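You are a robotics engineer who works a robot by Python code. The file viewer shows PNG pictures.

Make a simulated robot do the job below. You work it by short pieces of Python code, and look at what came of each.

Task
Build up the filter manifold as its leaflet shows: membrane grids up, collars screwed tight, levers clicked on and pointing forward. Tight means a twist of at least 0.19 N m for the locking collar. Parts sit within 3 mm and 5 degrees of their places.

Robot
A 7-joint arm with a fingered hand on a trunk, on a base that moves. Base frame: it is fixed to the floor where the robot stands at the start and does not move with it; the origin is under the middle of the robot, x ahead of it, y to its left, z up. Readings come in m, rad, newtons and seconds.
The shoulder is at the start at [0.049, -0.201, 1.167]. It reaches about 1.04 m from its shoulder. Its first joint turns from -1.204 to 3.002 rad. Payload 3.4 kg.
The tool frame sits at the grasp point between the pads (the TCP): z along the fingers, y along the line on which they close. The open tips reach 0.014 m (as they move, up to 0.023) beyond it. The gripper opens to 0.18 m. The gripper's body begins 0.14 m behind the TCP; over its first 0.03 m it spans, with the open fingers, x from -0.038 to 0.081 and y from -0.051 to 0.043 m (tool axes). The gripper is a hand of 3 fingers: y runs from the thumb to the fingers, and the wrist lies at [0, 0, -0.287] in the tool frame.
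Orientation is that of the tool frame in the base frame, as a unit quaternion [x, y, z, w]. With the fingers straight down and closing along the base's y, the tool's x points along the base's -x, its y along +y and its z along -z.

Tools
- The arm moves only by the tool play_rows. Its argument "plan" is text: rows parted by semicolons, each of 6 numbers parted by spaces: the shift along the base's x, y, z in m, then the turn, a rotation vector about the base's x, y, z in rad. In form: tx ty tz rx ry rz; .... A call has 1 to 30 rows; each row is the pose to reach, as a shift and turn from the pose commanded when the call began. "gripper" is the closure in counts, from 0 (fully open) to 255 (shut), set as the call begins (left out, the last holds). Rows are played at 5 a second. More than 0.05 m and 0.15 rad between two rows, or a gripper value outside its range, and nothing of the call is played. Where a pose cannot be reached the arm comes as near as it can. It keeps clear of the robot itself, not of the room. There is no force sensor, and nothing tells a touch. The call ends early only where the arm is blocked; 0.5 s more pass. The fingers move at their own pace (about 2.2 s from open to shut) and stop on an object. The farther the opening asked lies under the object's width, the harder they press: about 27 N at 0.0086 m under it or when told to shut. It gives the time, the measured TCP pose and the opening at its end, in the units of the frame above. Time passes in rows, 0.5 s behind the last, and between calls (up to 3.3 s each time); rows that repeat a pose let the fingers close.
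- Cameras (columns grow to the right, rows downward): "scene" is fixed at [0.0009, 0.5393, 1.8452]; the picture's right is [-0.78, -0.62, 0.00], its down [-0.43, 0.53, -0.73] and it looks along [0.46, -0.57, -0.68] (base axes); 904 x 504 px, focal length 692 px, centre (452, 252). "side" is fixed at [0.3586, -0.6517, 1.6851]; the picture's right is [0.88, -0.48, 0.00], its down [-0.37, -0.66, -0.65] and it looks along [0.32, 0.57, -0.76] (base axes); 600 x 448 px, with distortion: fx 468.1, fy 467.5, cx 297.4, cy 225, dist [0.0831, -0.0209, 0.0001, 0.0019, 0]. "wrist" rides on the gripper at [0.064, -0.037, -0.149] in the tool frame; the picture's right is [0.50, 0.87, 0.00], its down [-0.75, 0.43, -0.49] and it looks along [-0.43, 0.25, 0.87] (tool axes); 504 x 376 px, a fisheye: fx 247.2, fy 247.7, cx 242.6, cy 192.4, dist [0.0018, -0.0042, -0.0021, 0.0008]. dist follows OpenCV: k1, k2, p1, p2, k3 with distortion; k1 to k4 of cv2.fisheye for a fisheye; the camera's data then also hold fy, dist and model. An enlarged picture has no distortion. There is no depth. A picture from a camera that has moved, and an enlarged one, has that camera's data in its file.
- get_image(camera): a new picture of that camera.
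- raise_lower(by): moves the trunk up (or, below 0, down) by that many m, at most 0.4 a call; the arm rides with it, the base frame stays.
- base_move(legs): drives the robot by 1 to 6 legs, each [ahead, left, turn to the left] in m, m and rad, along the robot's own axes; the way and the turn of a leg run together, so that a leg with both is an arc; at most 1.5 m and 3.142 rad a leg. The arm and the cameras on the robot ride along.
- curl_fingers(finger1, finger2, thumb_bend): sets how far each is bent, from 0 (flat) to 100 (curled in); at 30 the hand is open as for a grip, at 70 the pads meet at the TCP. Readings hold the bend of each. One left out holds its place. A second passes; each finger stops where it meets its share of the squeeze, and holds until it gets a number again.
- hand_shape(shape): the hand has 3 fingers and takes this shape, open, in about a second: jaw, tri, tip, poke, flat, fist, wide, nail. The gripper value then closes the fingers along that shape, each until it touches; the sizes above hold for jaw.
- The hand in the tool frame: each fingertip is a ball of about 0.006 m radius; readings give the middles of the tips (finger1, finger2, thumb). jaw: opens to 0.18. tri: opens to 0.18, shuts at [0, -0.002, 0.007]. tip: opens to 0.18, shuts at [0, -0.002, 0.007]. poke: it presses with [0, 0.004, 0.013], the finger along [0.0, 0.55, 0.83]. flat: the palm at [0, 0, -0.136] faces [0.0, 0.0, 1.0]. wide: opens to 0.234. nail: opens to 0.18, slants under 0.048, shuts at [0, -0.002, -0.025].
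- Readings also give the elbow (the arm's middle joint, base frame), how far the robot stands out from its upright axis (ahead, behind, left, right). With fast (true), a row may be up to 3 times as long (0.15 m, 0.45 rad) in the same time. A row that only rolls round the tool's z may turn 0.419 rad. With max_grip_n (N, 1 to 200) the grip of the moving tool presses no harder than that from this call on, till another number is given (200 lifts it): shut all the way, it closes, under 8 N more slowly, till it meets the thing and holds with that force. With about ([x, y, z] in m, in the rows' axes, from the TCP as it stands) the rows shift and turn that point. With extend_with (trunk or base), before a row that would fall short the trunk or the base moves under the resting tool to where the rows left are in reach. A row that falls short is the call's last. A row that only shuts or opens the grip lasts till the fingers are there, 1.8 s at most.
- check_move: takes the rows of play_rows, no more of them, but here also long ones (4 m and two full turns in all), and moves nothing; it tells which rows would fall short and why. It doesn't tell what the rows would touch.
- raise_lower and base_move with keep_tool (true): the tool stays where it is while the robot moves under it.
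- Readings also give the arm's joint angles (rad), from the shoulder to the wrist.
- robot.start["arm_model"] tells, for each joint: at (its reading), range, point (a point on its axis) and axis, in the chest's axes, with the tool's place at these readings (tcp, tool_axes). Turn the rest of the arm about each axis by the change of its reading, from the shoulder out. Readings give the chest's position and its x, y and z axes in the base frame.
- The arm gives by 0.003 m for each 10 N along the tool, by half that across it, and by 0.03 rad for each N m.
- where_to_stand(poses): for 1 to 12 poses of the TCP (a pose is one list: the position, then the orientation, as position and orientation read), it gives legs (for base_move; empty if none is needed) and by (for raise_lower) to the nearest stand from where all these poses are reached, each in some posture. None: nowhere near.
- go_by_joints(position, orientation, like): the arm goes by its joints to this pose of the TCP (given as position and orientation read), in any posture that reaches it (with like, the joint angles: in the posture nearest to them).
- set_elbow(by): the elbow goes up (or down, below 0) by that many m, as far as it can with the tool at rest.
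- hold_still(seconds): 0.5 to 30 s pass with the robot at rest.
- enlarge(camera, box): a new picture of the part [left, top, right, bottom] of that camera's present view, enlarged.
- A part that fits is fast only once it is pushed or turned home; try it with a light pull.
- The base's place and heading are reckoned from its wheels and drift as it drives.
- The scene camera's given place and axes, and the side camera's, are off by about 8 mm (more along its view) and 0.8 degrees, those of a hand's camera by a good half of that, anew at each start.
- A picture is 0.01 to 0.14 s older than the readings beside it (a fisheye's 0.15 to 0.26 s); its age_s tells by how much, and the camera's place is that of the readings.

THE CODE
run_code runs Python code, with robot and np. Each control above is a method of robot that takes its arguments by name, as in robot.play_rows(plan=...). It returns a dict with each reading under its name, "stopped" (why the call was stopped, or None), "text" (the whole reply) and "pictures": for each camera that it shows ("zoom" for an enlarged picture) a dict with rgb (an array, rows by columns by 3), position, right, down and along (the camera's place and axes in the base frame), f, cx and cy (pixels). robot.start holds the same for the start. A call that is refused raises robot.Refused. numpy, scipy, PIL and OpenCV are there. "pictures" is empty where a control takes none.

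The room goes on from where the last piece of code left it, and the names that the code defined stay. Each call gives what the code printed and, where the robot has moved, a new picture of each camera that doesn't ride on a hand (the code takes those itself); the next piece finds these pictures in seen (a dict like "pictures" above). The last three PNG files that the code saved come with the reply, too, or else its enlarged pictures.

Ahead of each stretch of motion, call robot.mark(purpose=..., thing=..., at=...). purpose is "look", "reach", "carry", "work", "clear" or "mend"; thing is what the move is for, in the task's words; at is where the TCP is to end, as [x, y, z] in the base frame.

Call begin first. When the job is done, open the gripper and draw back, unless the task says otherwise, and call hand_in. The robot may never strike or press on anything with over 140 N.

Request:
begin()

```text
The code runs in /workdir/runs/start0.
t: 0.0
position: [0.3531, -0.427, 1.1776]
orientation: [0.001, 1.0, -0.001, -0.001]
opening: 0.1797
shape: jaw
bend: [30.0, 30.0, 30.0]
fingertips: [[0.0833, 0.0481, 0.0074], [-0.083, 0.0477, 0.0067], [-0.0006, -0.0966, 0.0077]]
joint angles: [0.405, 2.332, -0.147, 1.787, -0.82, 1.625, 1.628]
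elbow: [-0.001, -0.481, 1.4248]
trunk travel left (down, up): [-0.275, 0.267]
robot x, y, heading: [0.0004, 0.0002, 0.001]
stands out: [0.444, 0.256, 0.239, 0.574]
chest position: [0.0297, -0.0059, 1.1691]
chest axes: [[0.9952, 0.0005, -0.0974], [0.0, 1.0, 0.0055], [0.0974, -0.0055, 0.9952]]
at 0 s; pictures: scene, side
```

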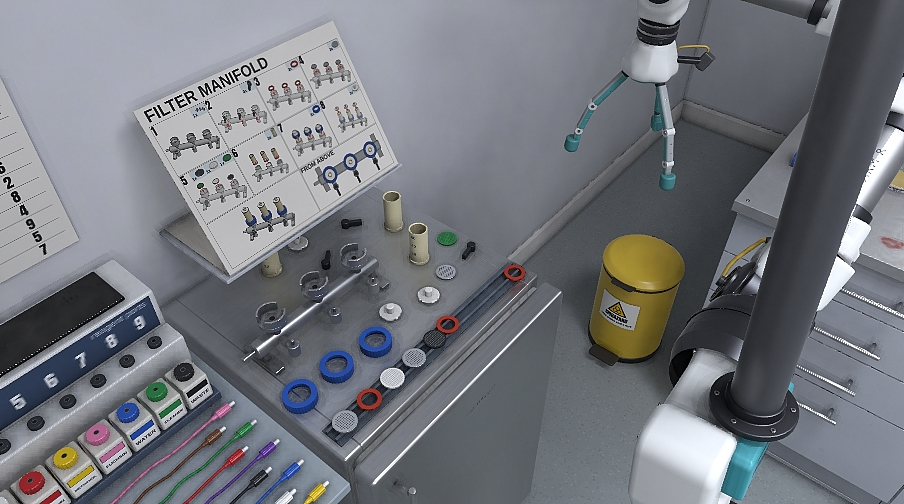

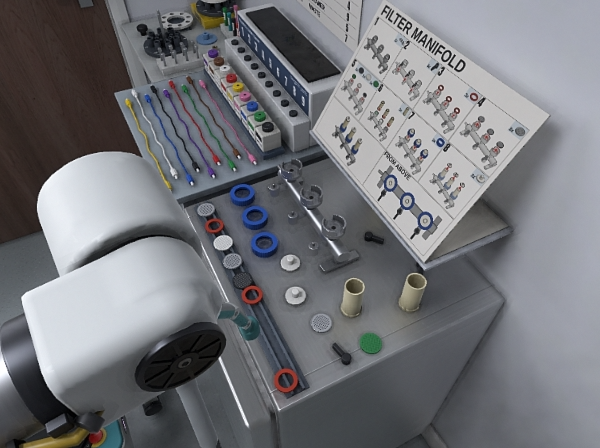

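```python
from PIL import Image
import os
print(robot.start.keys())
print(robot.start['arm_model'])
def save(p,name): Image.fromarray(p['rgb']).save(name)
r=robot.enlarge(camera='scene',box=[130,15,410,285]); print(r['text']); p=r['pictures']['zoom']; print({k:v for k,v in p.items() if k!='rgb'},p['rgb'].shape); save(p,'a.png')
r=robot.enlarge(camera='side',box=[305,0,555,265]); save(r['pictures']['zoom'],'b.png')
```

```text
dict_keys(['stopped', 'text', 't', 'position', 'orientation', 'opening', 'shape', 'bend', 'fingertips', 'joint angles', 'elbow', 'trunk travel left (down, up)', 'robot x, y, heading', 'stands out', 'chest position', 'chest axes', 'pictures', 'arm_model'])
{'at': [0.40422, 2.33159, -0.14608, 1.78774, -0.82013, 1.6242, 1.62874], 'range': [[-1.15192, 2.96706], [-0.40143, 2.56563], [-2.56563, 2.56563], [0.03491, 2.51327], [-2.86234, 2.86234], [-2.00713, 2.00713], [-3.00197, 3.00197]], 'point': [[0.018, -0.1196, 0.0011], [0.018, -0.1946, 0.0015], [-0.0135, -0.2777, 0.0751], [-0.0564, -0.4751, 0.2563], [0.0538, -0.4917, 0.2953], [0.2884, -0.4114, 0.3306], [0.2938, -0.412, 0.2758]], 'axis': [[-0.0005, -1.0, 0.0055], [-0.9188, -0.0017, -0.3948], [-0.2726, -0.7207, 0.6374], [-0.1488, 0.6861, 0.7121], [0.9869, 0.0582, 0.1502], [-0.0565, 0.9983, -0.0157], [0.0978, -0.0101, -0.9952]], 'slides': [False, False, False, False, False, False, False], 'tcp': [0.3165, -0.4143, 0.0448], 'tool_axes': [[-0.9952, 0.0002, -0.0978], [0.0011, 0.9999, -0.0101], [0.0978, -0.0101, -0.9952]]}
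1.87 times; it has an f, cx and cy of its own
{'position': array([9.0000e-04, 5.3930e-01, 1.8452e+00]), 'right': array([-0.7808, -0.6248,  0.    ]), 'down': array([-0.4253,  0.5314, -0.7326]), 'along': array([ 0.4577, -0.572 , -0.6806]), 'f': 1292.4, 'cx': 791.7, 'cy': 442.4, 'age_s': 0.106} (504, 904, 3)
at 0 s; pictures: a.png, b.png
```

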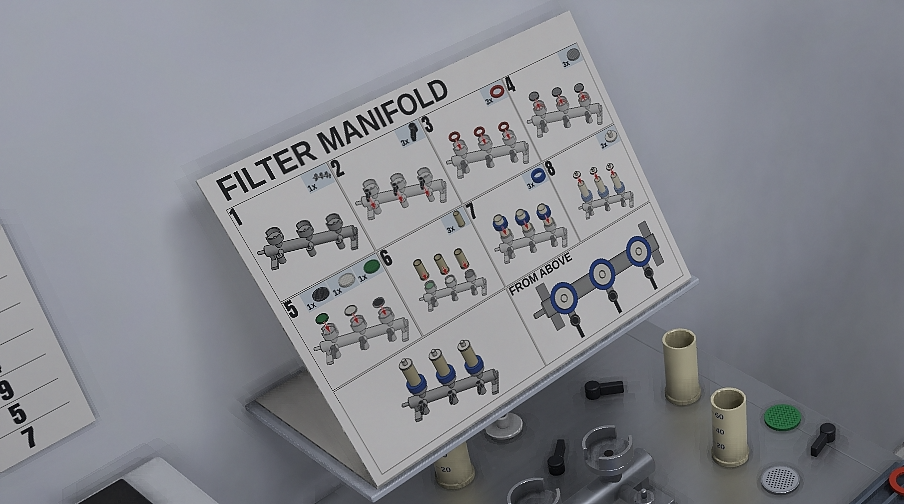

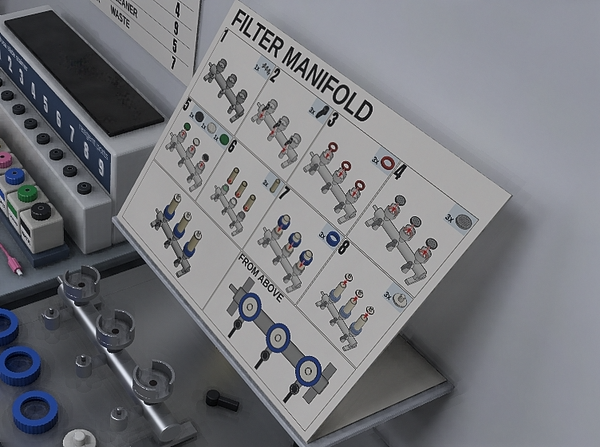

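```python
def zoom(cam,box,name=None):
    r=robot.enlarge(camera=cam,box=box); p=r['pictures']['zoom']
    if name: save(p,name)
    return p
zoom('scene',[145,85,295,169],'a.png');zoom('scene',[240,35,390,119],'b.png');zoom('scene',[165,140,315,224],'c.png')
```

```text
at 0 s; pictures: a.png, b.png, c.png
```

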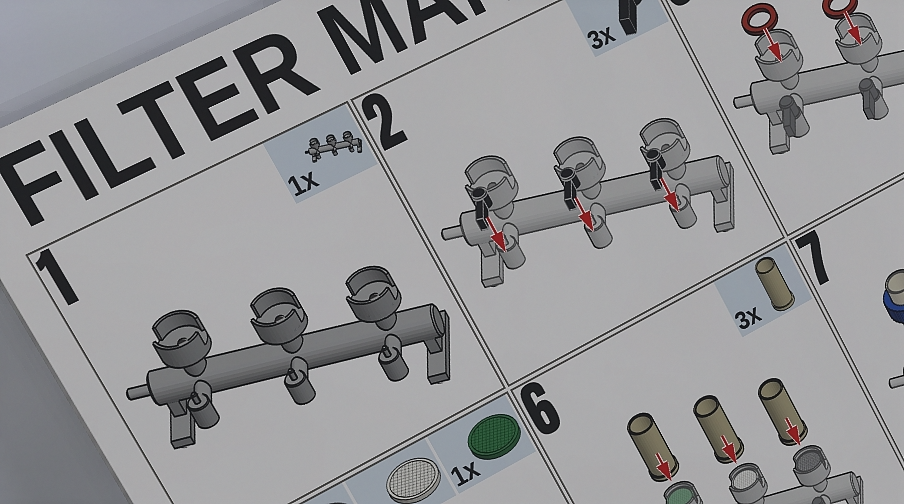

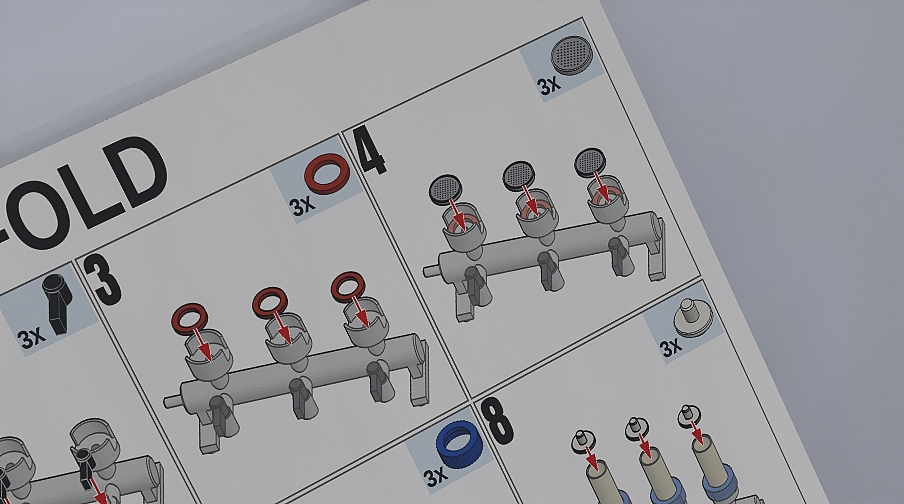

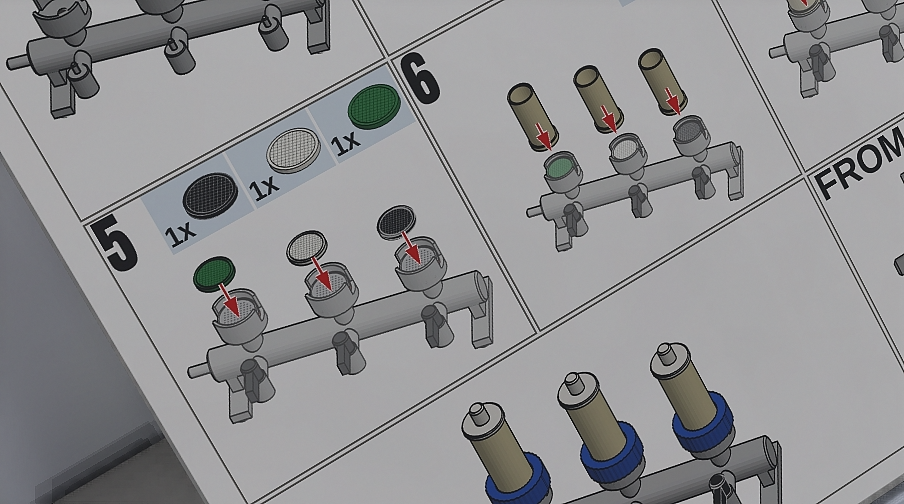

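```python
zoom('scene',[255,85,405,169],'a.png');zoom('scene',[265,125,415,209],'b.png');zoom('scene',[195,175,345,259],'c.png')
```

```text
at 0 s; pictures: a.png, b.png, c.png
```

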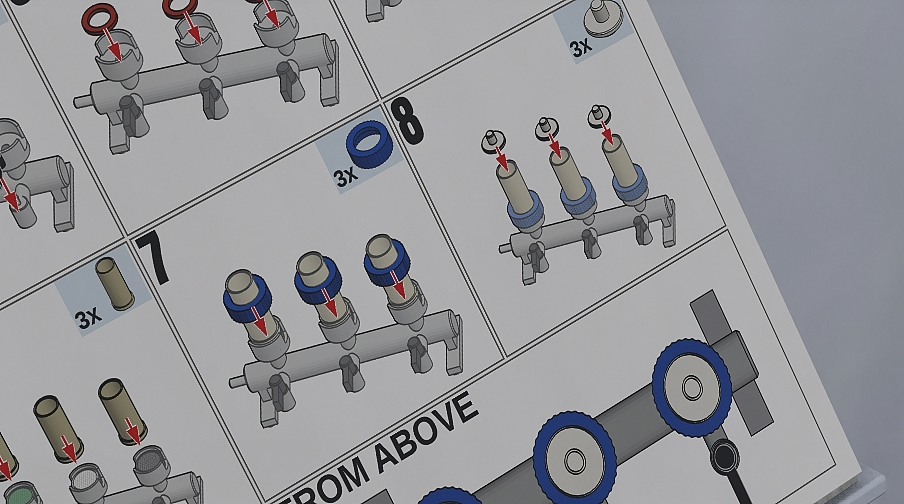

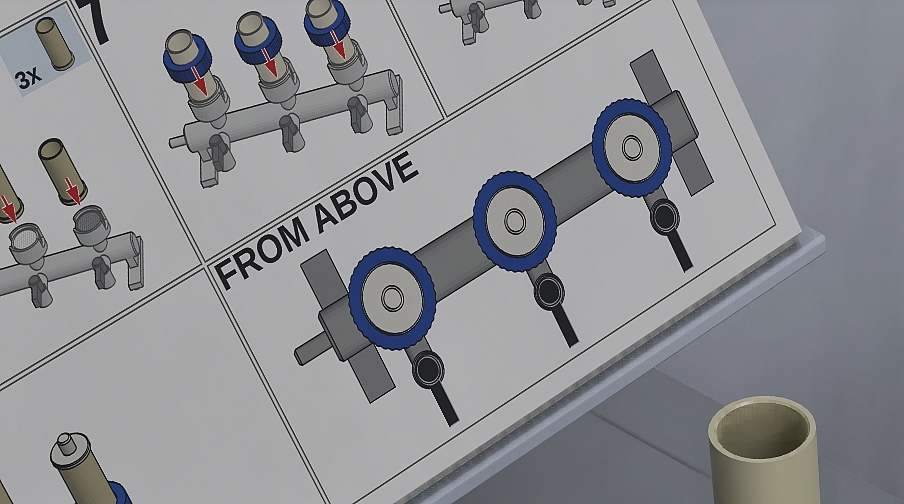

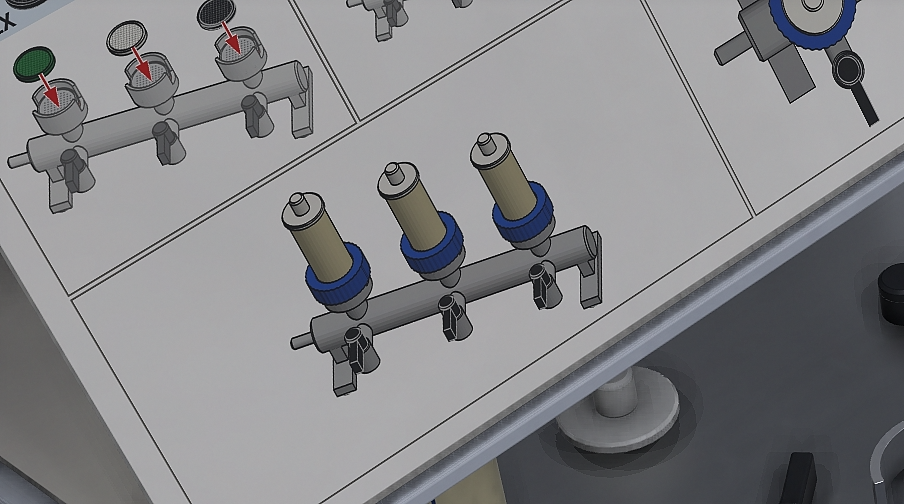

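```python
zoom('scene',[230,210,420,385],'a.png');zoom('scene',[360,180,550,340],'b.png');zoom('scene',[270,300,480,450],'c.png')
```

```text
at 0 s; pictures: a.png, b.png, c.png
```

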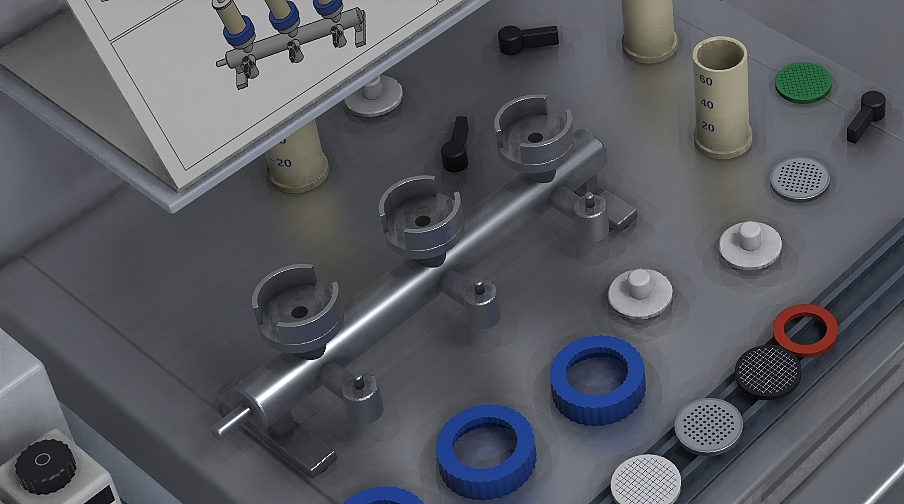

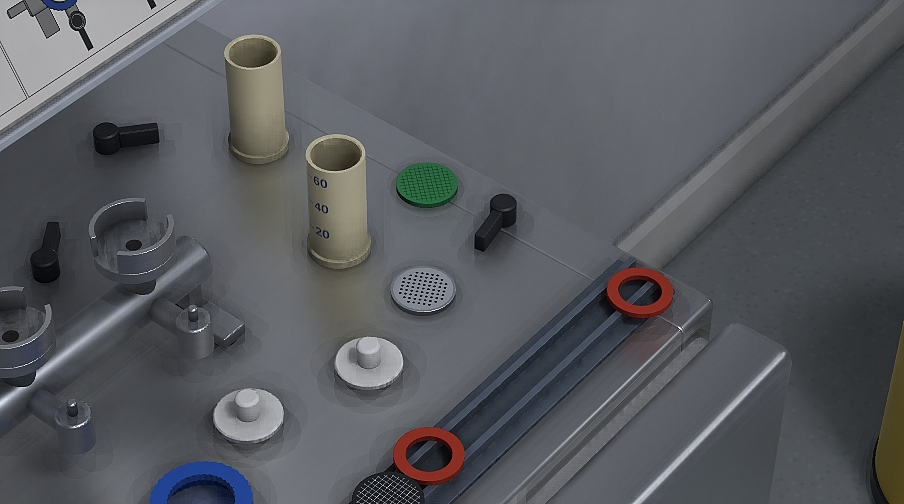

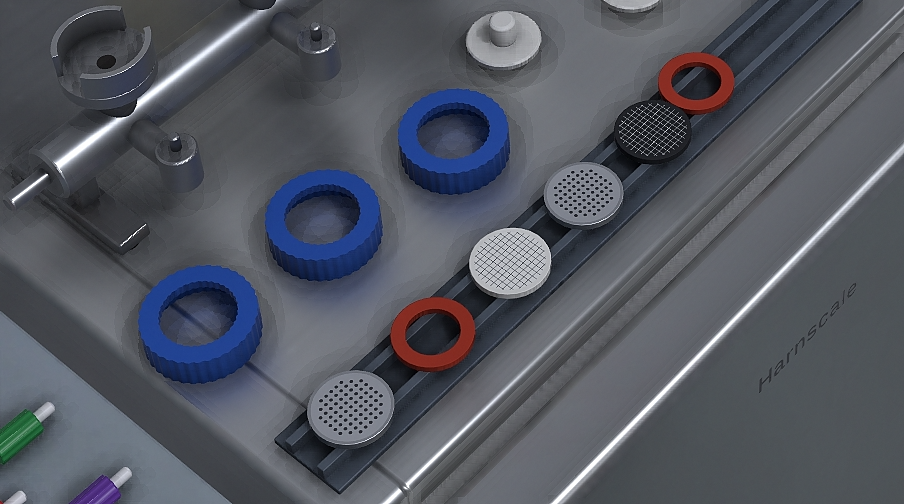

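```python
zoom('side',[255,145,405,285],'a.png');zoom('side',[260,250,440,400],'b.png');zoom('side',[180,170,330,310],'c.png')
```

```text
at 0 s; pictures: a.png, b.png, c.png
```

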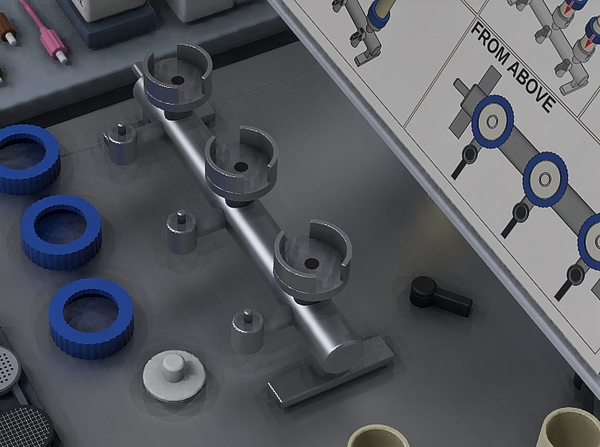

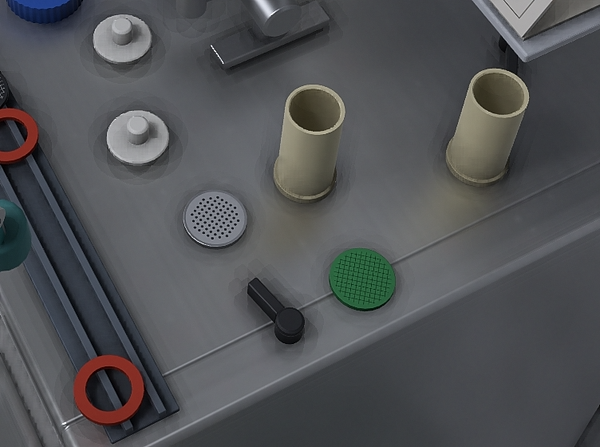

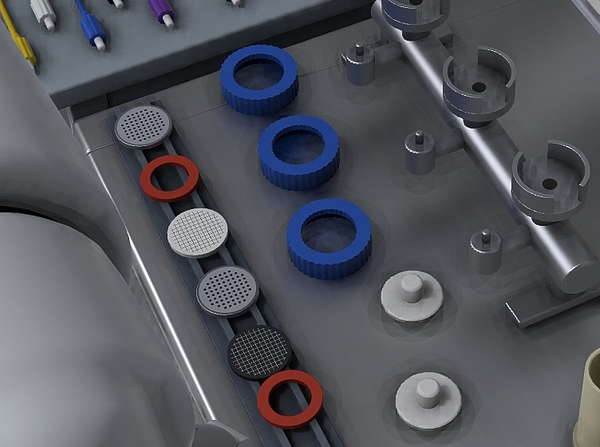

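```python
r=robot.get_image(camera='wrist'); p=r['pictures']['wrist']; print({k:v for k,v in p.items() if k!='rgb'}); save(p,'a.png')
zoom('scene',[540,0,760,200],'b.png')
for c in ['scene','side']:
    print({k:v for k,v in robot.start['pictures'][c].items() if k!='rgb'})
zoom('scene',[240,235,390,345],'c.png')
```

```text
{'position': array([ 0.2885, -0.4651,  1.3257]), 'right': array([-0.5003,  0.8659,  0.0014]), 'down': array([0.7545, 0.4352, 0.4912]), 'along': array([ 0.4248,  0.2467, -0.871 ]), 'f': 247.2, 'cx': 242.6, 'cy': 192.4, 'fy': 247.7, 'dist': array([ 0.0018, -0.0042, -0.0021,  0.0008]), 'model': 'fisheye', 'age_s': 0.227}
{'position': array([9.0000e-04, 5.3930e-01, 1.8452e+00]), 'right': array([-0.7808, -0.6248,  0.    ]), 'down': array([-0.4253,  0.5314, -0.7326]), 'along': array([ 0.4577, -0.572 , -0.6806]), 'f': 692.4, 'cx': 452.0, 'cy': 252.0, 'age_s': 0.106}
{'position': array([ 0.3586, -0.6517,  1.6851]), 'right': array([ 0.8755, -0.4833,  0.    ]), 'down': array([-0.3654, -0.6619, -0.6545]), 'along': array([ 0.3163,  0.573 , -0.7561]), 'f': 468.1, 'cx': 297.4, 'cy': 225.0, 'fy': 467.5, 'dist': array([ 0.0831, -0.0209,  0.0001,  0.0019,  0.    ]), 'model': 'radial', 'age_s': 0.119}
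at 0 s; pictures: a.png, b.png, c.png
```

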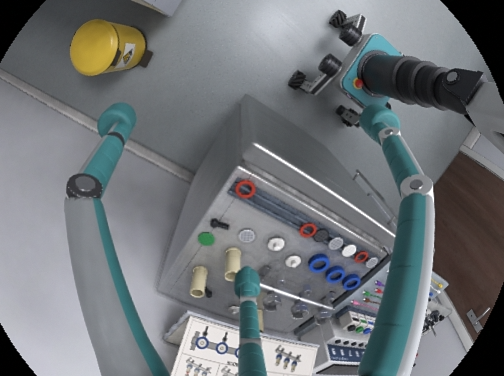

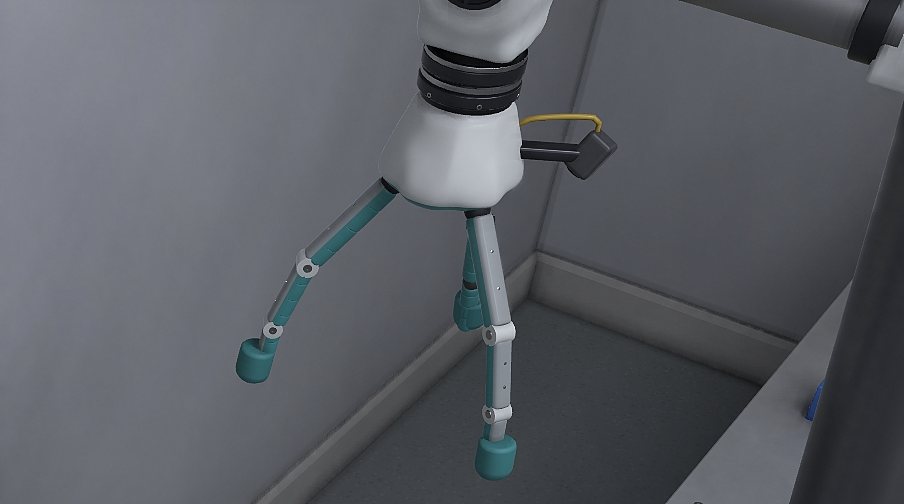

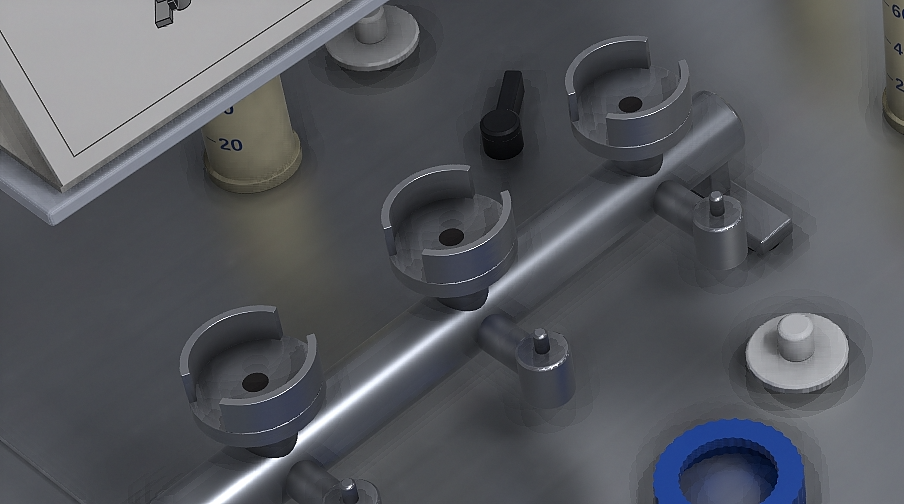

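```python
import cv2, pickle
from scipy.spatial.transform import Rotation as Rot
from scipy.optimize import least_squares
np.set_printoptions(precision=4,suppress=True,linewidth=160)
def camR(p): return np.array([p['right'],p['down'],p['along']],float)  # world->cam
def ray(p,u,v):
    fy=p.get('fy',p['f'])
    x=(u-p['cx'])/p['f']; y=(v-p['cy'])/fy
    m=p.get('model')
    if m=='fisheye':
        k=p['dist']; td=np.hypot(x,y); t=td
        for _ in range(10): t=td/(1+k[0]*t**2+k[1]*t**4+k[2]*t**6+k[3]*t**8)
        d=np.array([x/td*np.sin(t),y/td*np.sin(t),np.cos(t)])
    elif m=='radial':
        q=cv2.undistortPoints(np.array([[[u,v]]],float),np.array([[p['f'],0,p['cx']],[0,fy,p['cy']],[0,0,1]]),np.array(p['dist']))[0,0]
        d=np.array([q[0],q[1],1])
    else: d=np.array([x,y,1.])
    d=camR(p).T@d
    return np.array(p['position'],float),d/np.linalg.norm(d)
def proj(p,X):
    X=np.atleast_2d(X); c=(X-np.array(p['position']))@camR(p).T
    fy=p.get('fy',p['f']); m=p.get('model')
    if m=='fisheye':
        k=p['dist']; r=np.hypot(c[:,0],c[:,1]); t=np.arctan2(r,c[:,2]); td=t*(1+k[0]*t**2+k[1]*t**4+k[2]*t**6+k[3]*t**8)
        x=c[:,0]/r*td;y=c[:,1]/r*td
    else:
        x=c[:,0]/c[:,2];y=c[:,1]/c[:,2]
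        if m=='radial':
            k1,k2,p1,p2,k3=p['dist']; r2=x*x+y*y; g=1+k1*r2+k2*r2**2+k3*r2**3
            x,y=x*g+2*p1*x*y+p2*(r2+2*x*x), y*g+p1*(r2+2*y*y)+2*p2*x*y
    return np.stack([x*p['f']+p['cx'],y*fy+p['cy']],1)
def tri(rays):
    A=np.zeros((3,3));b=np.zeros(3)
    for o,d in rays:
        M=np.eye(3)-np.outer(d,d);A+=M;b+=M@o
    X=np.linalg.solve(A,b)
    return X,[np.linalg.norm(np.cross(X-o,d)) for o,d in rays]
def onz(p,u,v,z):
    o,d=ray(p,u,v); return o+d*(z-o[2])/d[2]
S0=robot.start['pictures']['scene'];D0=robot.start['pictures']['side'];W0=p
pts={'cupL':((271,318),(291,174)),'cupM':((314,287),(312,197)),'cupR':((353,258),(334,228)),
'col1':((299,393),(242,192)),'col2':((336,364),(255,215)),'col3':((375,338),(264,241)),
'sup1':((344,421),(206,209)),'gas1':((369,398),(214,226)),'white':((392,377),(223,243)),'sup2':((414,357),(232,260)),'black':((434,339),(243,280)),'gas2':((448,324),(252,294)),'gas3':((514,272),(286,380)),
'sup3':((446,271),(321,322)),'green':((447,238),(371,342)),'lid1':((390,308),(290,259)),'lid2':((428,291),(295,292)),
'fun1':((418,228),(354,285)),'fun2':((392,196),(416,280))}
for k,(a,b) in pts.items():
    X,e=tri([ray(S0,*a),ray(D0,*b)]);print(k,X,np.round(e,4))
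zw=zoom('wrist',[180,170,400,340],'a.png'); print({k:v for k,v in zw.items() if k!='rgb'})
```

```text
cupL [0.7605 0.0942 0.9101] [0.0114 0.0114]
cupM [ 0.7591 -0.005   0.9148] [0.0072 0.0072]
cupR [ 0.7567 -0.1075  0.9133] [0.0091 0.0091]
col1 [0.6455 0.1486 0.85  ] [0.0063 0.0063]
col2 [0.6414 0.0637 0.8484] [0.0067 0.0067]
col3 [ 0.6245 -0.022   0.8526] [0.0078 0.0078]
sup1 [0.5454 0.1389 0.8483] [0.0066 0.0066]
gas1 [0.543  0.0792 0.8483] [0.0081 0.0081]
white [0.5417 0.0215 0.8483] [0.0084 0.0084]
sup2 [ 0.5395 -0.0351  0.8508] [0.0082 0.0082]
black [ 0.54   -0.0927  0.8468] [0.0087 0.0087]
gas2 [ 0.5413 -0.1359  0.8496] [0.0087 0.0087]
gas3 [ 0.5211 -0.331   0.8487] [0.0122 0.0122]
sup3 [ 0.6407 -0.2548  0.8361] [0.0108 0.0108]
green [ 0.7058 -0.3384  0.8328] [0.0108 0.0108]
lid1 [ 0.6533 -0.0953  0.8519] [0.0084 0.0084]
lid2 [ 0.6231 -0.1759  0.8523] [0.0101 0.0101]
fun1 [ 0.7132 -0.2529  0.9154] [0.0102 0.0102]
fun2 [ 0.8285 -0.2998  0.9119] [0.01 0.01]
{'position': array([ 0.2885, -0.4651,  1.3257]), 'right': array([-0.5003,  0.8659,  0.0014]), 'down': array([0.7545, 0.4352, 0.4912]), 'along': array([ 0.4248,  0.2467, -0.871 ]), 'f': 431.6, 'cx': 127.5, 'cy': 98.4, 'age_s': 0.227}
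at 0 s; pictures: a.png
```

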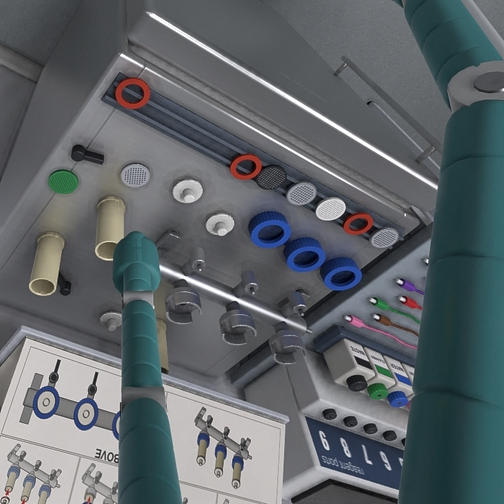

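```python
def tool(r):
    return np.array(r['position'],float),Rot.from_quat(r['orientation']).as_matrix()
P0,R0=tool(robot.start)
tips=np.array(robot.start['fingertips'])@R0.T+P0
print(tips, proj(S0,tips), proj(D0,tips), proj(W0,tips))
from PIL import ImageDraw
def draw(p,pts,name,col=(255,0,0),r=2,scale=1):
    im=Image.fromarray(p['rgb'])
    if scale!=1: im=im.resize((im.width*scale,im.height*scale),Image.LANCZOS)
    d=ImageDraw.Draw(im)
    for u,v in proj(p,pts):
        u=(u+.5)*scale-.5;v=(v+.5)*scale-.5
        d.ellipse([u-r,v-r,u+r,v+r],fill=col)
    im.save(name)
z1=zoom('scene',[550,105,700,195]);draw(z1,tips,'a.png')
z2=zoom('side',[200,285,300,360]);draw(z2,tips,'b.png')
z3=zoom('wrist',[50,70,190,210]);draw(z3,tips,'c.png')
```

```text
[[ 0.2699 -0.3787  1.1703]
 [ 0.4362 -0.3795  1.1706]
 [ 0.3535 -0.5236  1.1701]] [[679.2853 184.6131]
 [588.9654 147.2044]
 [671.0749 127.9234]] [[104.0691 399.0957]
 [244.8964 330.7311]
 [228.6775 488.9295]] [[365.5366 114.8273]
 [242.6397 271.6496]
 [120.2069 114.6641]]
at 0 s; pictures: a.png, b.png, c.png
```

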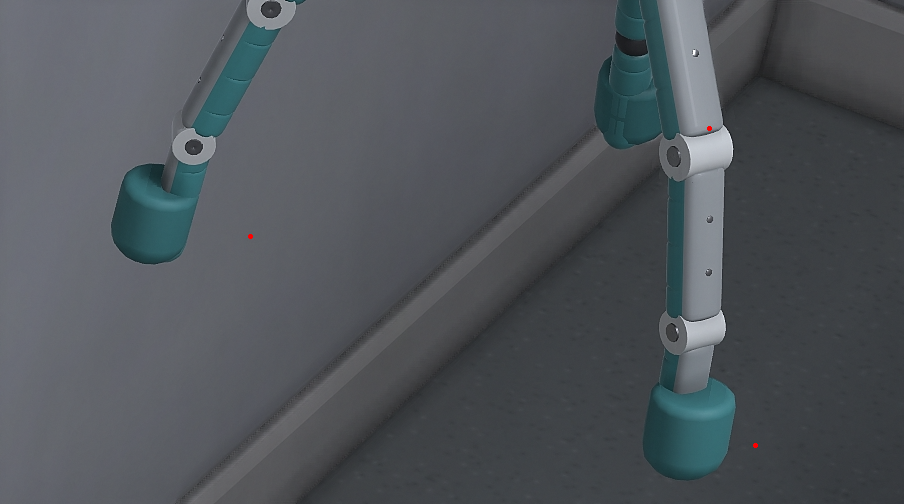

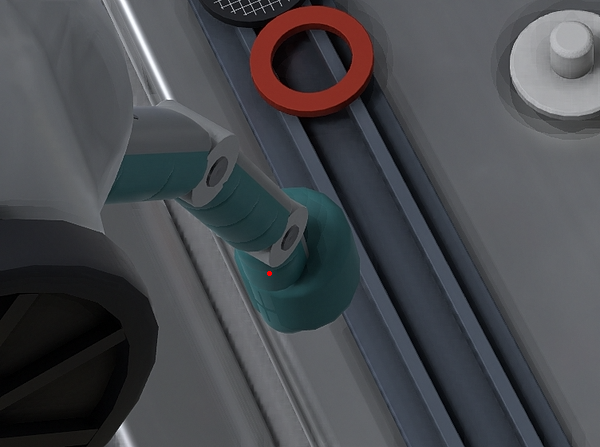

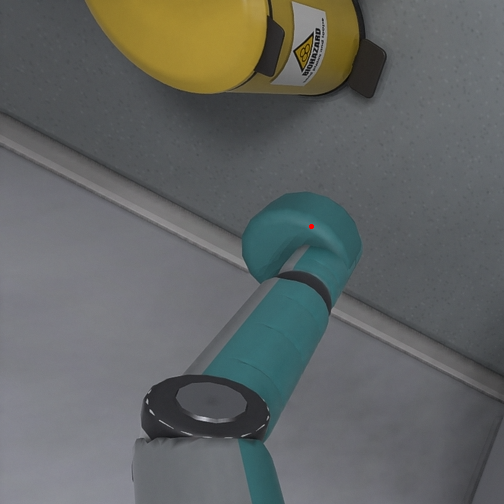

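```python
SZ={'scene':(904,504),'side':(600,448),'wrist':(504,376)}
def look(cam,X,z=6,base=None,name=None):
    if base is None:
        base={'scene':S0,'side':D0}.get(cam)
        if base is None: base=robot.get_image(camera='wrist')['pictures']['wrist']
    u,v=proj(base,X)[0]; W,H=SZ[cam]
    w,h=(W/z,H/z) if cam!='wrist' else (W/z,W/z)
    l=min(max(u-w/2,0),W-w);t=min(max(v-h/2,0),H-h)
    p=zoom(cam,[int(round(l)),int(round(t)),int(round(l+w)),int(round(t+h))],name)
    p['cam']=cam
    return p
def mask(rgb,c):
    a=rgb.astype(float);R,G,B=a[...,0],a[...,1],a[...,2]
    if c=='red': return (R>1.6*G+5)&(R>1.6*B+5)
    if c=='green': return (G>1.35*R+3)&(G>1.15*B+3)
    if c=='blue': return (B>1.9*R+8)&(B>1.45*G)
def blob(p,c,uv):
    m=mask(p['rgb'],c).astype(np.uint8)
    m=cv2.morphologyEx(m,cv2.MORPH_CLOSE,np.ones((3,3)))
    cs,_=cv2.findContours(m,cv2.RETR_EXTERNAL,cv2.CHAIN_APPROX_NONE)
    best=None
    for k in cs:
        if cv2.contourArea(k)<300: continue
        h=cv2.convexHull(k);M=cv2.moments(h);q=np.array([M['m10'],M['m01']])/M['m00']
        d=np.linalg.norm(q-uv)
        if best is None or d<best[0]: best=(d,q,M['m00'])
    return best
rough={k:tri([ray(S0,*a),ray(D0,*b)])[0] for k,(a,b) in pts.items()}
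Z0={}
for k in rough:
    for cam,b in (('scene',S0),('side',D0),('wrist',W0)):
        Z0[k,cam]=look(cam,rough[k],base=b)
obs0=[]
for k,c in [('gas1','red'),('gas2','red'),('gas3','red'),('green','green'),('col1','blue'),('col2','blue'),('col3','blue')]:
    for cam in ('scene','side','wrist'):
        p=Z0[k,cam]; b=blob(p,c,proj(p,rough[k])[0]); print(k,cam,p['f'],b)
        obs0.append((k,p,b[1]))
save(Z0['cupM','wrist'],'a.png');save(Z0['cupM','side'],'b.png');save(Z0['cupR','side'],'c.png')
```

```text
gas1 scene 4154.2 (np.float64(22.992865402440643), array([429.7251, 242.7678]), 16076.0)
gas1 side 2788.9 (np.float64(18.68574223612814), array([288.6221, 237.3795]), 7780.5)
gas1 wrist 1009.4 (np.float64(13.329190713921227), array([224.0267, 216.6765]), 2832.0)
gas2 scene 4154.2 (np.float64(27.496405204190754), array([426.1052, 244.1042]), 11938.5)
gas2 side 2815.5 (np.float64(29.708330756945312), array([281.6115, 247.8915]), 11118.0)
gas2 wrist 1308.2 (np.float64(19.051021631005902), array([249.5992, 225.6056]), 6089.5)
gas3 scene 4145.0 (np.float64(30.912152571908734), array([422.2038, 239.4007]), 9760.0)
gas3 side 2824.4 (np.float64(43.853285638749206), array([269.139 , 257.6098]), 15966.0)
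gas3 wrist 1452.8 (np.float64(25.654671910545332), array([271.9455, 235.395 ]), 9904.5)
green scene 4154.2 (np.float64(27.48792835373435), array([427.9837, 238.4147]), 8165.5)
green side 2809.6 (np.float64(40.67800055644773), array([274.0814, 258.9606]), 13072.0)
green wrist 1358.2 (np.float64(14.534043054074333), array([274.0072, 224.4859]), 5753.5)
col1 scene 4154.2 (np.float64(13.28161947092898), array([441.2479, 261.2989]), 37567.5)
col1 side 2817.7 (np.float64(100.72876939306866), array([327.1354, 320.127 ]), 40175.5)
col1 wrist 984.5 (np.float64(105.46549632809109), array([130.7494, 147.7586]), 23535.0)
col2 scene 4154.2 (np.float64(13.884864026846692), array([439.0194, 257.6664]), 33646.5)
col2 side 2815.5 (np.float64(58.73691145867536), array([251.4006, 187.4821]), 41901.5)
col2 wrist 1085.9 (np.float64(24.716967423392063), array([220.1237, 191.3576]), 28567.5)
col3 scene 4145.0 (np.float64(19.691278977642277), array([434.673 , 264.2946]), 30566.0)
col3 side 2785.9 (np.float64(40.10863447807276), array([289.6856, 261.7471]), 20030.0)
col3 wrist 1186.7 (np.float64(107.05163887147263), array([321.6307, 262.8029]), 34057.5)
at 0 s; pictures: a.png, b.png, c.png
```

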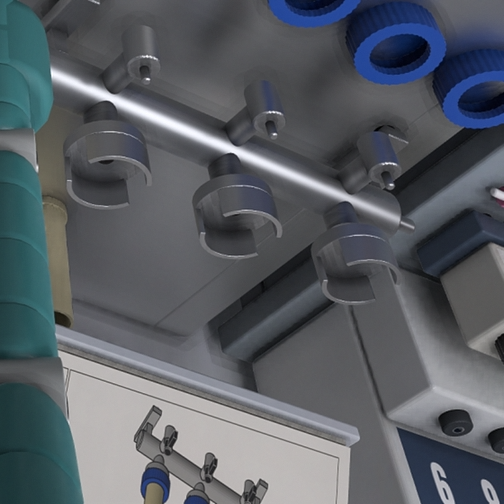

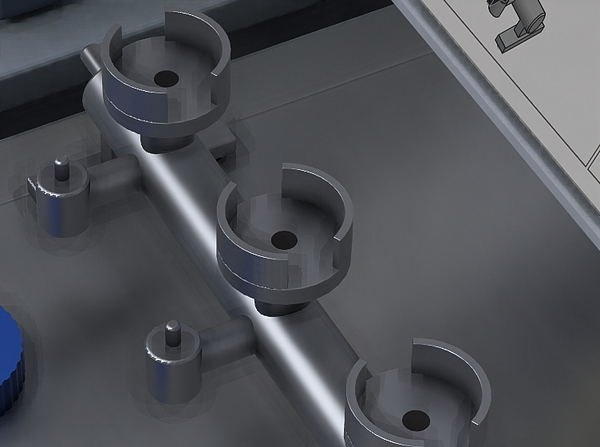

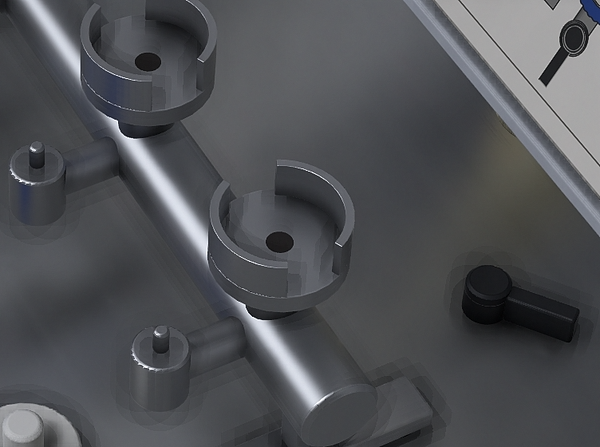

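```python
def darkblob(p,uv,rad=45,th=None):
    g=p['rgb'].astype(float).mean(2); g=cv2.GaussianBlur(g,(0,0),1)
    yy,xx=np.mgrid[:g.shape[0],:g.shape[1]]; roi=np.hypot(xx-uv[0],yy-uv[1])<rad
    lo=g[roi].min(); md=np.median(g[roi]); m=((g<(lo+md)/2)&roi).astype(np.uint8)
    n,l,st,c=cv2.connectedComponentsWithStats(m); i=1+np.argmin([np.linalg.norm(c[j]-uv)+(1000 if st[j,4]<30 else 0) for j in range(1,n)])
    return c[i],st[i,4]
for k in ['cupL','cupM','cupR']:
    pass
save(Z0['cupM','scene'],'a.png')
zs=zoom('scene',[130,90,280,290],'b.png'); zs2=zoom('side',[400,190,530,290],'c.png')
```

```text
at 0 s; pictures: a.png, b.png, c.png
```

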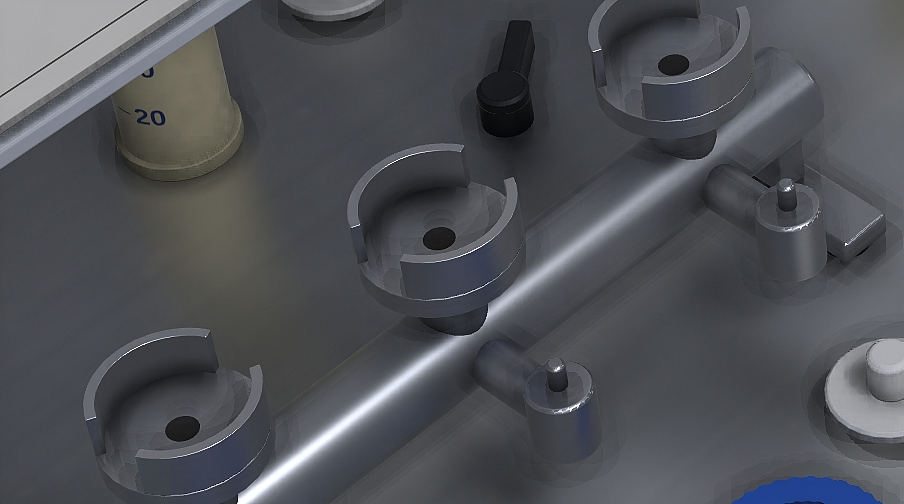

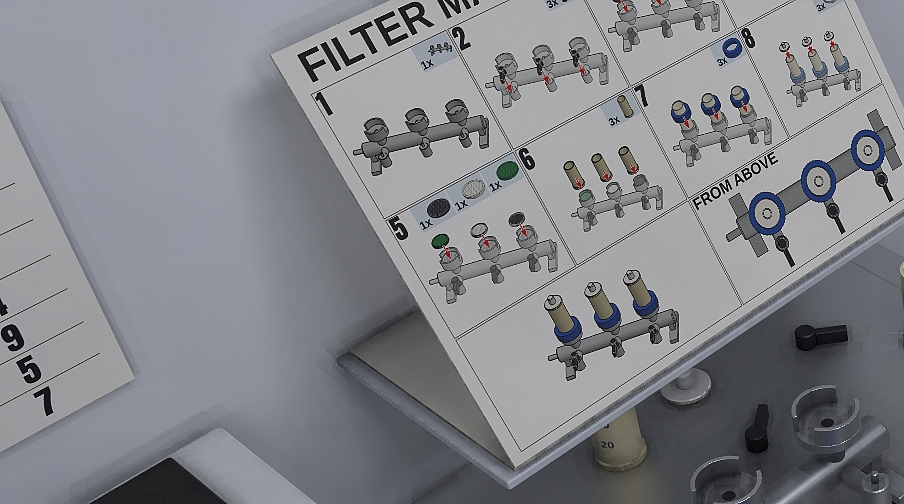

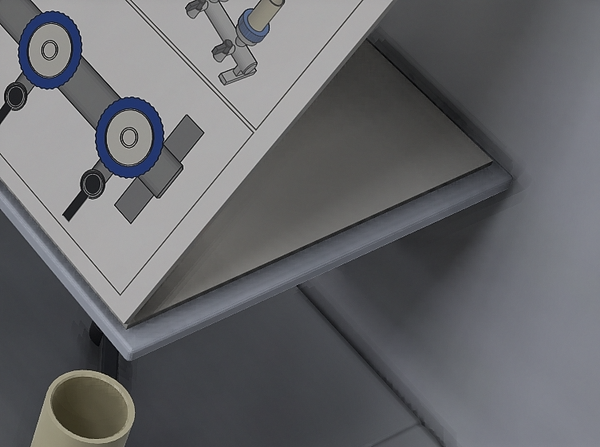

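```python
for k,pz in Z0.items(): pz['cam']=k[1]
S0['cam']='scene';D0['cam']='side';W0['cam']='wrist'
def addtool(p,r): p['P'],p['R']=tool(r); return p
for k,pz in Z0.items():
    if k[1]=='wrist': addtool(pz,robot.start)
addtool(W0,robot.start); addtool(zw,robot.start); zw['cam']='wrist'
CAL={'scene':np.zeros(6),'side':np.zeros(6),'wrist':np.zeros(6)}
def cor(p,cal=None):
    cal=cal or CAL
    c=cal[p['cam']]; q=dict(p)
    Rc=camR(p); 
    u_,_,vt=np.linalg.svd(Rc); Rc=u_@vt
    # corrections in camera axes
    q['position']=np.array(p['position'])+Rc.T@c[:3]
    Rn=Rot.from_rotvec(c[3:]).as_matrix()@Rc
    q['right'],q['down'],q['along']=Rn
    return q
O=[o for o in obs0 if not (o[0].startswith('col') and (o[1]['cam']=='wrist' or (o[1]['cam']=='side' and o[0]!='col3')))]
sc=Z0['cupM','scene'];sd=Z0['cupM','side'];sw=Z0['cupM','wrist']
for k,a,b in [('holeL',(182,428),(166,79)),('holeM',(439,238),(284,240)),('holeR',(673,65),(415,421))]:
    O.append((k,sc,darkblob(sc,a,25)[0]));O.append((k,sd,darkblob(sd,b,20)[0]))
O+= [('stemM',sc,(555,363)),('stemM',sd,(173,325)),('stemM',sw,(273,133)),('stemR',sc,(785,183)),('stemR',sw,(147,77)),('stemR',Z0['cupR','side'],(161,330)),('stemL',sd,(62,161)),('stemL',sw,(390,187))]
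O+= [('lfTL',S0,(135,111)),('lfTL',D0,(383,0)),('lfTR',S0,(333,21)),('lfTR',D0,(550,113)),('lfBL',S0,(230,276)),('lfBL',D0,(311,130)),('lfBR',S0,(397.5,162)),('lfBR',D0,(426,263))]
def BA(O,sig=None,verbose=True):
    names=sorted(set(o[0] for o in O))
    X0=np.array([tri([ray(cor(o[1]),*o[2]) for o in O if o[0]==n])[0] for n in names])
    def unpack(x): return {'scene':x[:6],'side':x[6:12],'wrist':x[12:18]},x[18:].reshape(-1,3)
    pri=np.array([.005]*3+[.008]*3+[.005]*3+[.008]*3+[.003]*3+[.0045]*3)
    def res(x):
        cal,X=unpack(x);r=[x[:18]/pri]
        for o in O:
            r.append((proj(cor(o[1],cal),X[names.index(o[0])])[0]-np.array(o[2]))/(o[3] if len(o)>3 else 1.5))
        return np.concatenate(r)
    x0=np.concatenate([CAL['scene'],CAL['side'],CAL['wrist'],X0.ravel()])
    s=least_squares(res,x0,loss='soft_l1',x_scale=1e-3)
    cal,X=unpack(s.x)
    if verbose:
        print(cal); rr=res(s.x)[18:].reshape(-1,2)
        for n,x in zip(names,X): print(n,x,[ (o[1]['cam'][:2],np.round(r,1).tolist()) for o,r in zip(O,rr) if o[0]==n])
    return cal,dict(zip(names,X))
cal,XX=BA(O); CAL.update(cal)
print(proj(cor(z1|{'cam':'scene'}),tips)); draw(cor(z1|{'cam':'scene'}),tips,'a.png'); draw(cor(z2|{'cam':'side'}),tips,'b.png')
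```

```text
{'scene': array([-0.0012,  0.0014,  0.0001,  0.001 , -0.0162, -0.0064]), 'side': array([ 0.    , -0.0056,  0.0052,  0.0006,  0.0054,  0.0049]), 'wrist': array([-0.0015, -0.0017, -0.0016,  0.0032, -0.0021, -0.0002])}
col1 [-0.0489  0.5725  1.9232] [('sc', [0.0, -0.0])]
col2 [0.0755 0.4834 1.7262] [('sc', [0.0, 0.0])]
col3 [ 0.6112 -0.0274  0.8504] [('sc', [0.1, 0.0]), ('si', [0.1, -0.1])]
gas1 [0.5316 0.0756 0.8557] [('sc', [-0.3, -0.2]), ('si', [-0.3, 0.2]), ('wr', [0.0, -0.3])]
gas2 [ 0.5293 -0.1385  0.8566] [('sc', [-0.1, -0.1]), ('si', [-0.4, -0.3]), ('wr', [-0.6, -0.4])]
gas3 [ 0.5077 -0.3315  0.8564] [('sc', [0.1, 0.1]), ('si', [-0.1, -0.4]), ('wr', [-0.5, -0.2])]
green [ 0.6883 -0.3399  0.8439] [('sc', [0.1, -0.3]), ('si', [0.5, -0.1]), ('wr', [1.4, -0.6])]
holeL [0.7436 0.089  0.9273] [('sc', [-0.1, -0.1]), ('si', [-0.1, 0.2])]
holeM [ 0.7407 -0.0116  0.9275] [('sc', [-0.0, -0.0]), ('si', [-0.0, 0.0])]
holeR [ 0.7378 -0.1122  0.9275] [('sc', [0.0, 0.0]), ('si', [0.0, -0.1])]
lfBL [0.8063 0.1087 1.0092] [('sc', [0.0, 0.0]), ('si', [0.0, -0.1])]
lfBR [ 0.7992 -0.3175  1.0087] [('sc', [0.3, 0.3]), ('si', [0.2, -0.3])]
lfTL [0.9564 0.1011 1.27  ] [('sc', [0.2, 0.4]), ('si', [0.3, -0.5])]
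lfTR [ 0.9467 -0.3177  1.2716] [('sc', [-0.3, -0.7]), ('si', [-0.2, 0.4])]
stemL [0.6957 0.0875 0.9052] [('si', [0.0, 0.0]), ('wr', [0.1, 0.0])]
stemM [ 0.6936 -0.0108  0.9032] [('sc', [0.1, 0.2]), ('si', [0.2, 0.4]), ('wr', [0.2, 1.2])]
stemR [ 0.6905 -0.111   0.9038] [('sc', [0.2, 0.4]), ('wr', [-0.2, 2.0]), ('si', [0.0, 0.2])]
[[688.1951 431.0797]
 [184.9857 224.9494]
 [640.3479 115.8297]]
at 0 s; pictures: a.png, b.png
```

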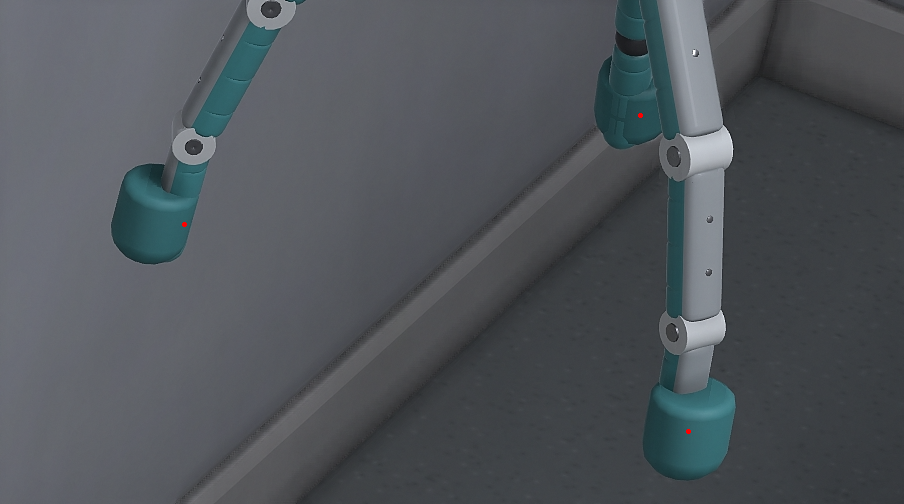

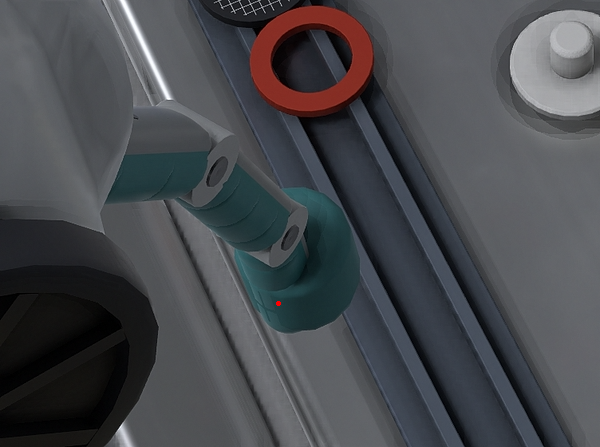

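```python
ZT=0.840
cS,cD,cW=cor(S0),cor(D0),cor(W0)
for n,uv,z in [('levA',(344,222),ZT+.018),('levB',(325,263),ZT+.018),('levC',(472,245),ZT+.018),('lid3',(298,243),ZT+.007),('fun3',(272,270),ZT+.005),('fun2',(393,222),ZT+.005),('fun1',(419,256),ZT+.005),('col1',(299,393),ZT+.02),('col2',(336,364),ZT+.02)]:
    print(n,onz(cS,*uv,z))
for n,a,b in [('shelfBR',(402,163),(421.5,267)),('shelfBL',(228,283),(310,134))]:
    print(n,tri([ray(cS,*a),ray(cD,*b)]))
print(onz(cor(zs2|{'cam':'side'}),512,177,1.005), onz(cor(zs2|{'cam':'side'}),131,355,1.005))
ZA=look('scene',[0.82,-0.2,0.85],name='a.png');ZB=look('scene',[0.84,-0.07,0.85],name='b.png');ZC=look('wrist',[0.83,-0.18,0.87],base=W0,name='c.png');addtool(ZC,robot.start)
```

```text
levA [ 0.8897 -0.2313  0.858 ]
levB [ 0.8294 -0.1139  0.858 ]
levC [ 0.6247 -0.3443  0.858 ]
lid3 [ 0.9283 -0.1293  0.847 ]
fun3 [ 0.911  -0.0407  0.845 ]
fun2 [ 0.816  -0.3085  0.845 ]
fun1 [ 0.7002 -0.2595  0.845 ]
col1 [0.6326 0.1418 0.86  ]
col2 [0.6268 0.0586 0.86  ]
shelfBR (array([ 0.7883, -0.3201,  1.0087]), [np.float64(0.002218928112253087), np.float64(0.002218928112252986)])
shelfBL (array([0.808 , 0.1143, 0.9944]), [np.float64(0.0013907767273103476), np.float64(0.0013907767273102119)])
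[ 0.9912 -0.331   1.005 ] [ 0.7908 -0.3272  1.005 ]
at 0 s; pictures: a.png, b.png, c.png
```

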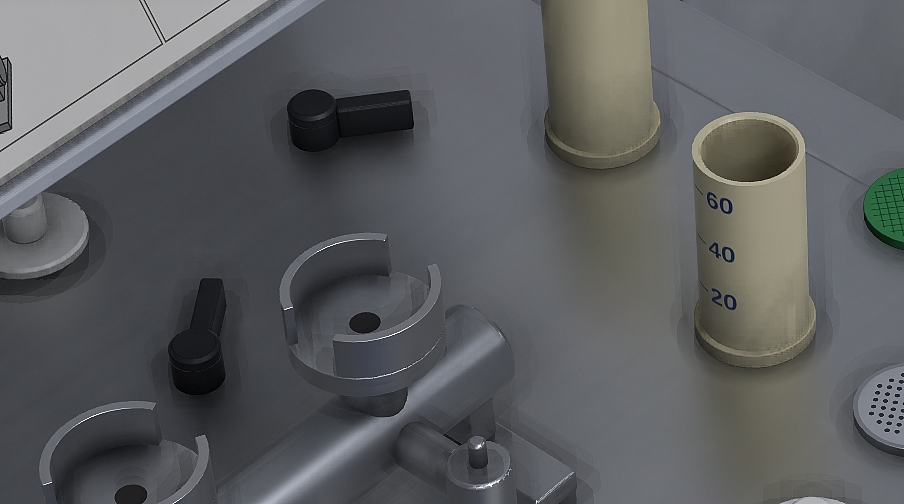

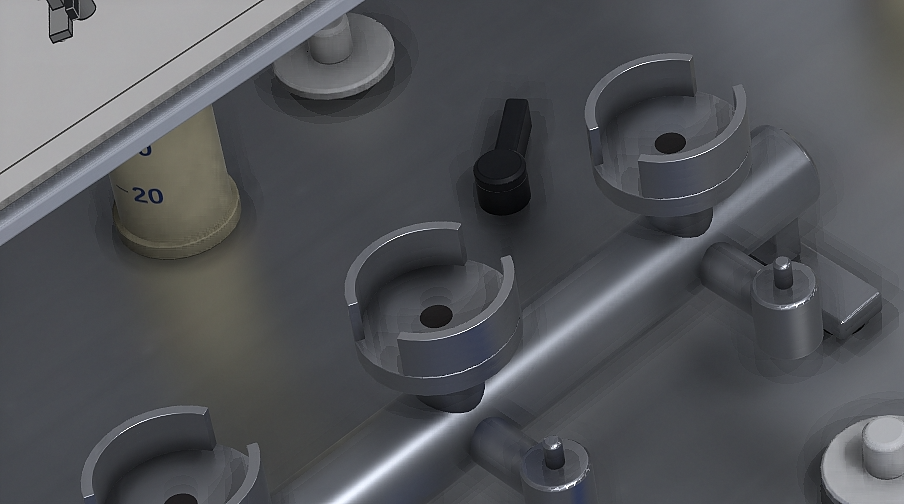

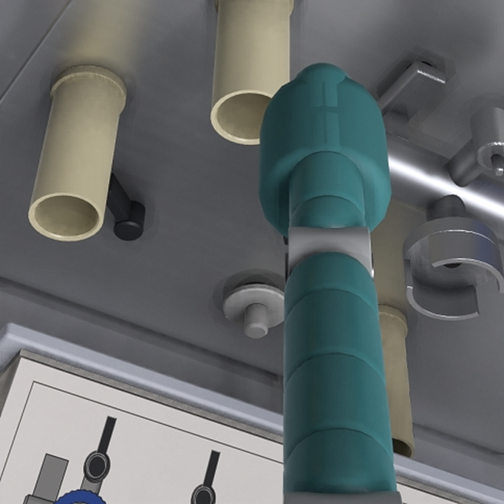

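```python
import time
zh=zoom('scene',[550,10,730,195],'a.png'); zh['cam']='scene'; print(zh['f'])
zf=zoom('scene',[555,55,675,160],'b.png'); zf['cam']='scene'
zg=zoom('scene',[600,0,750,100],'c.png'); zg['cam']='scene'
```

```text
1886.2
at 0 s; pictures: a.png, b.png, c.png
```

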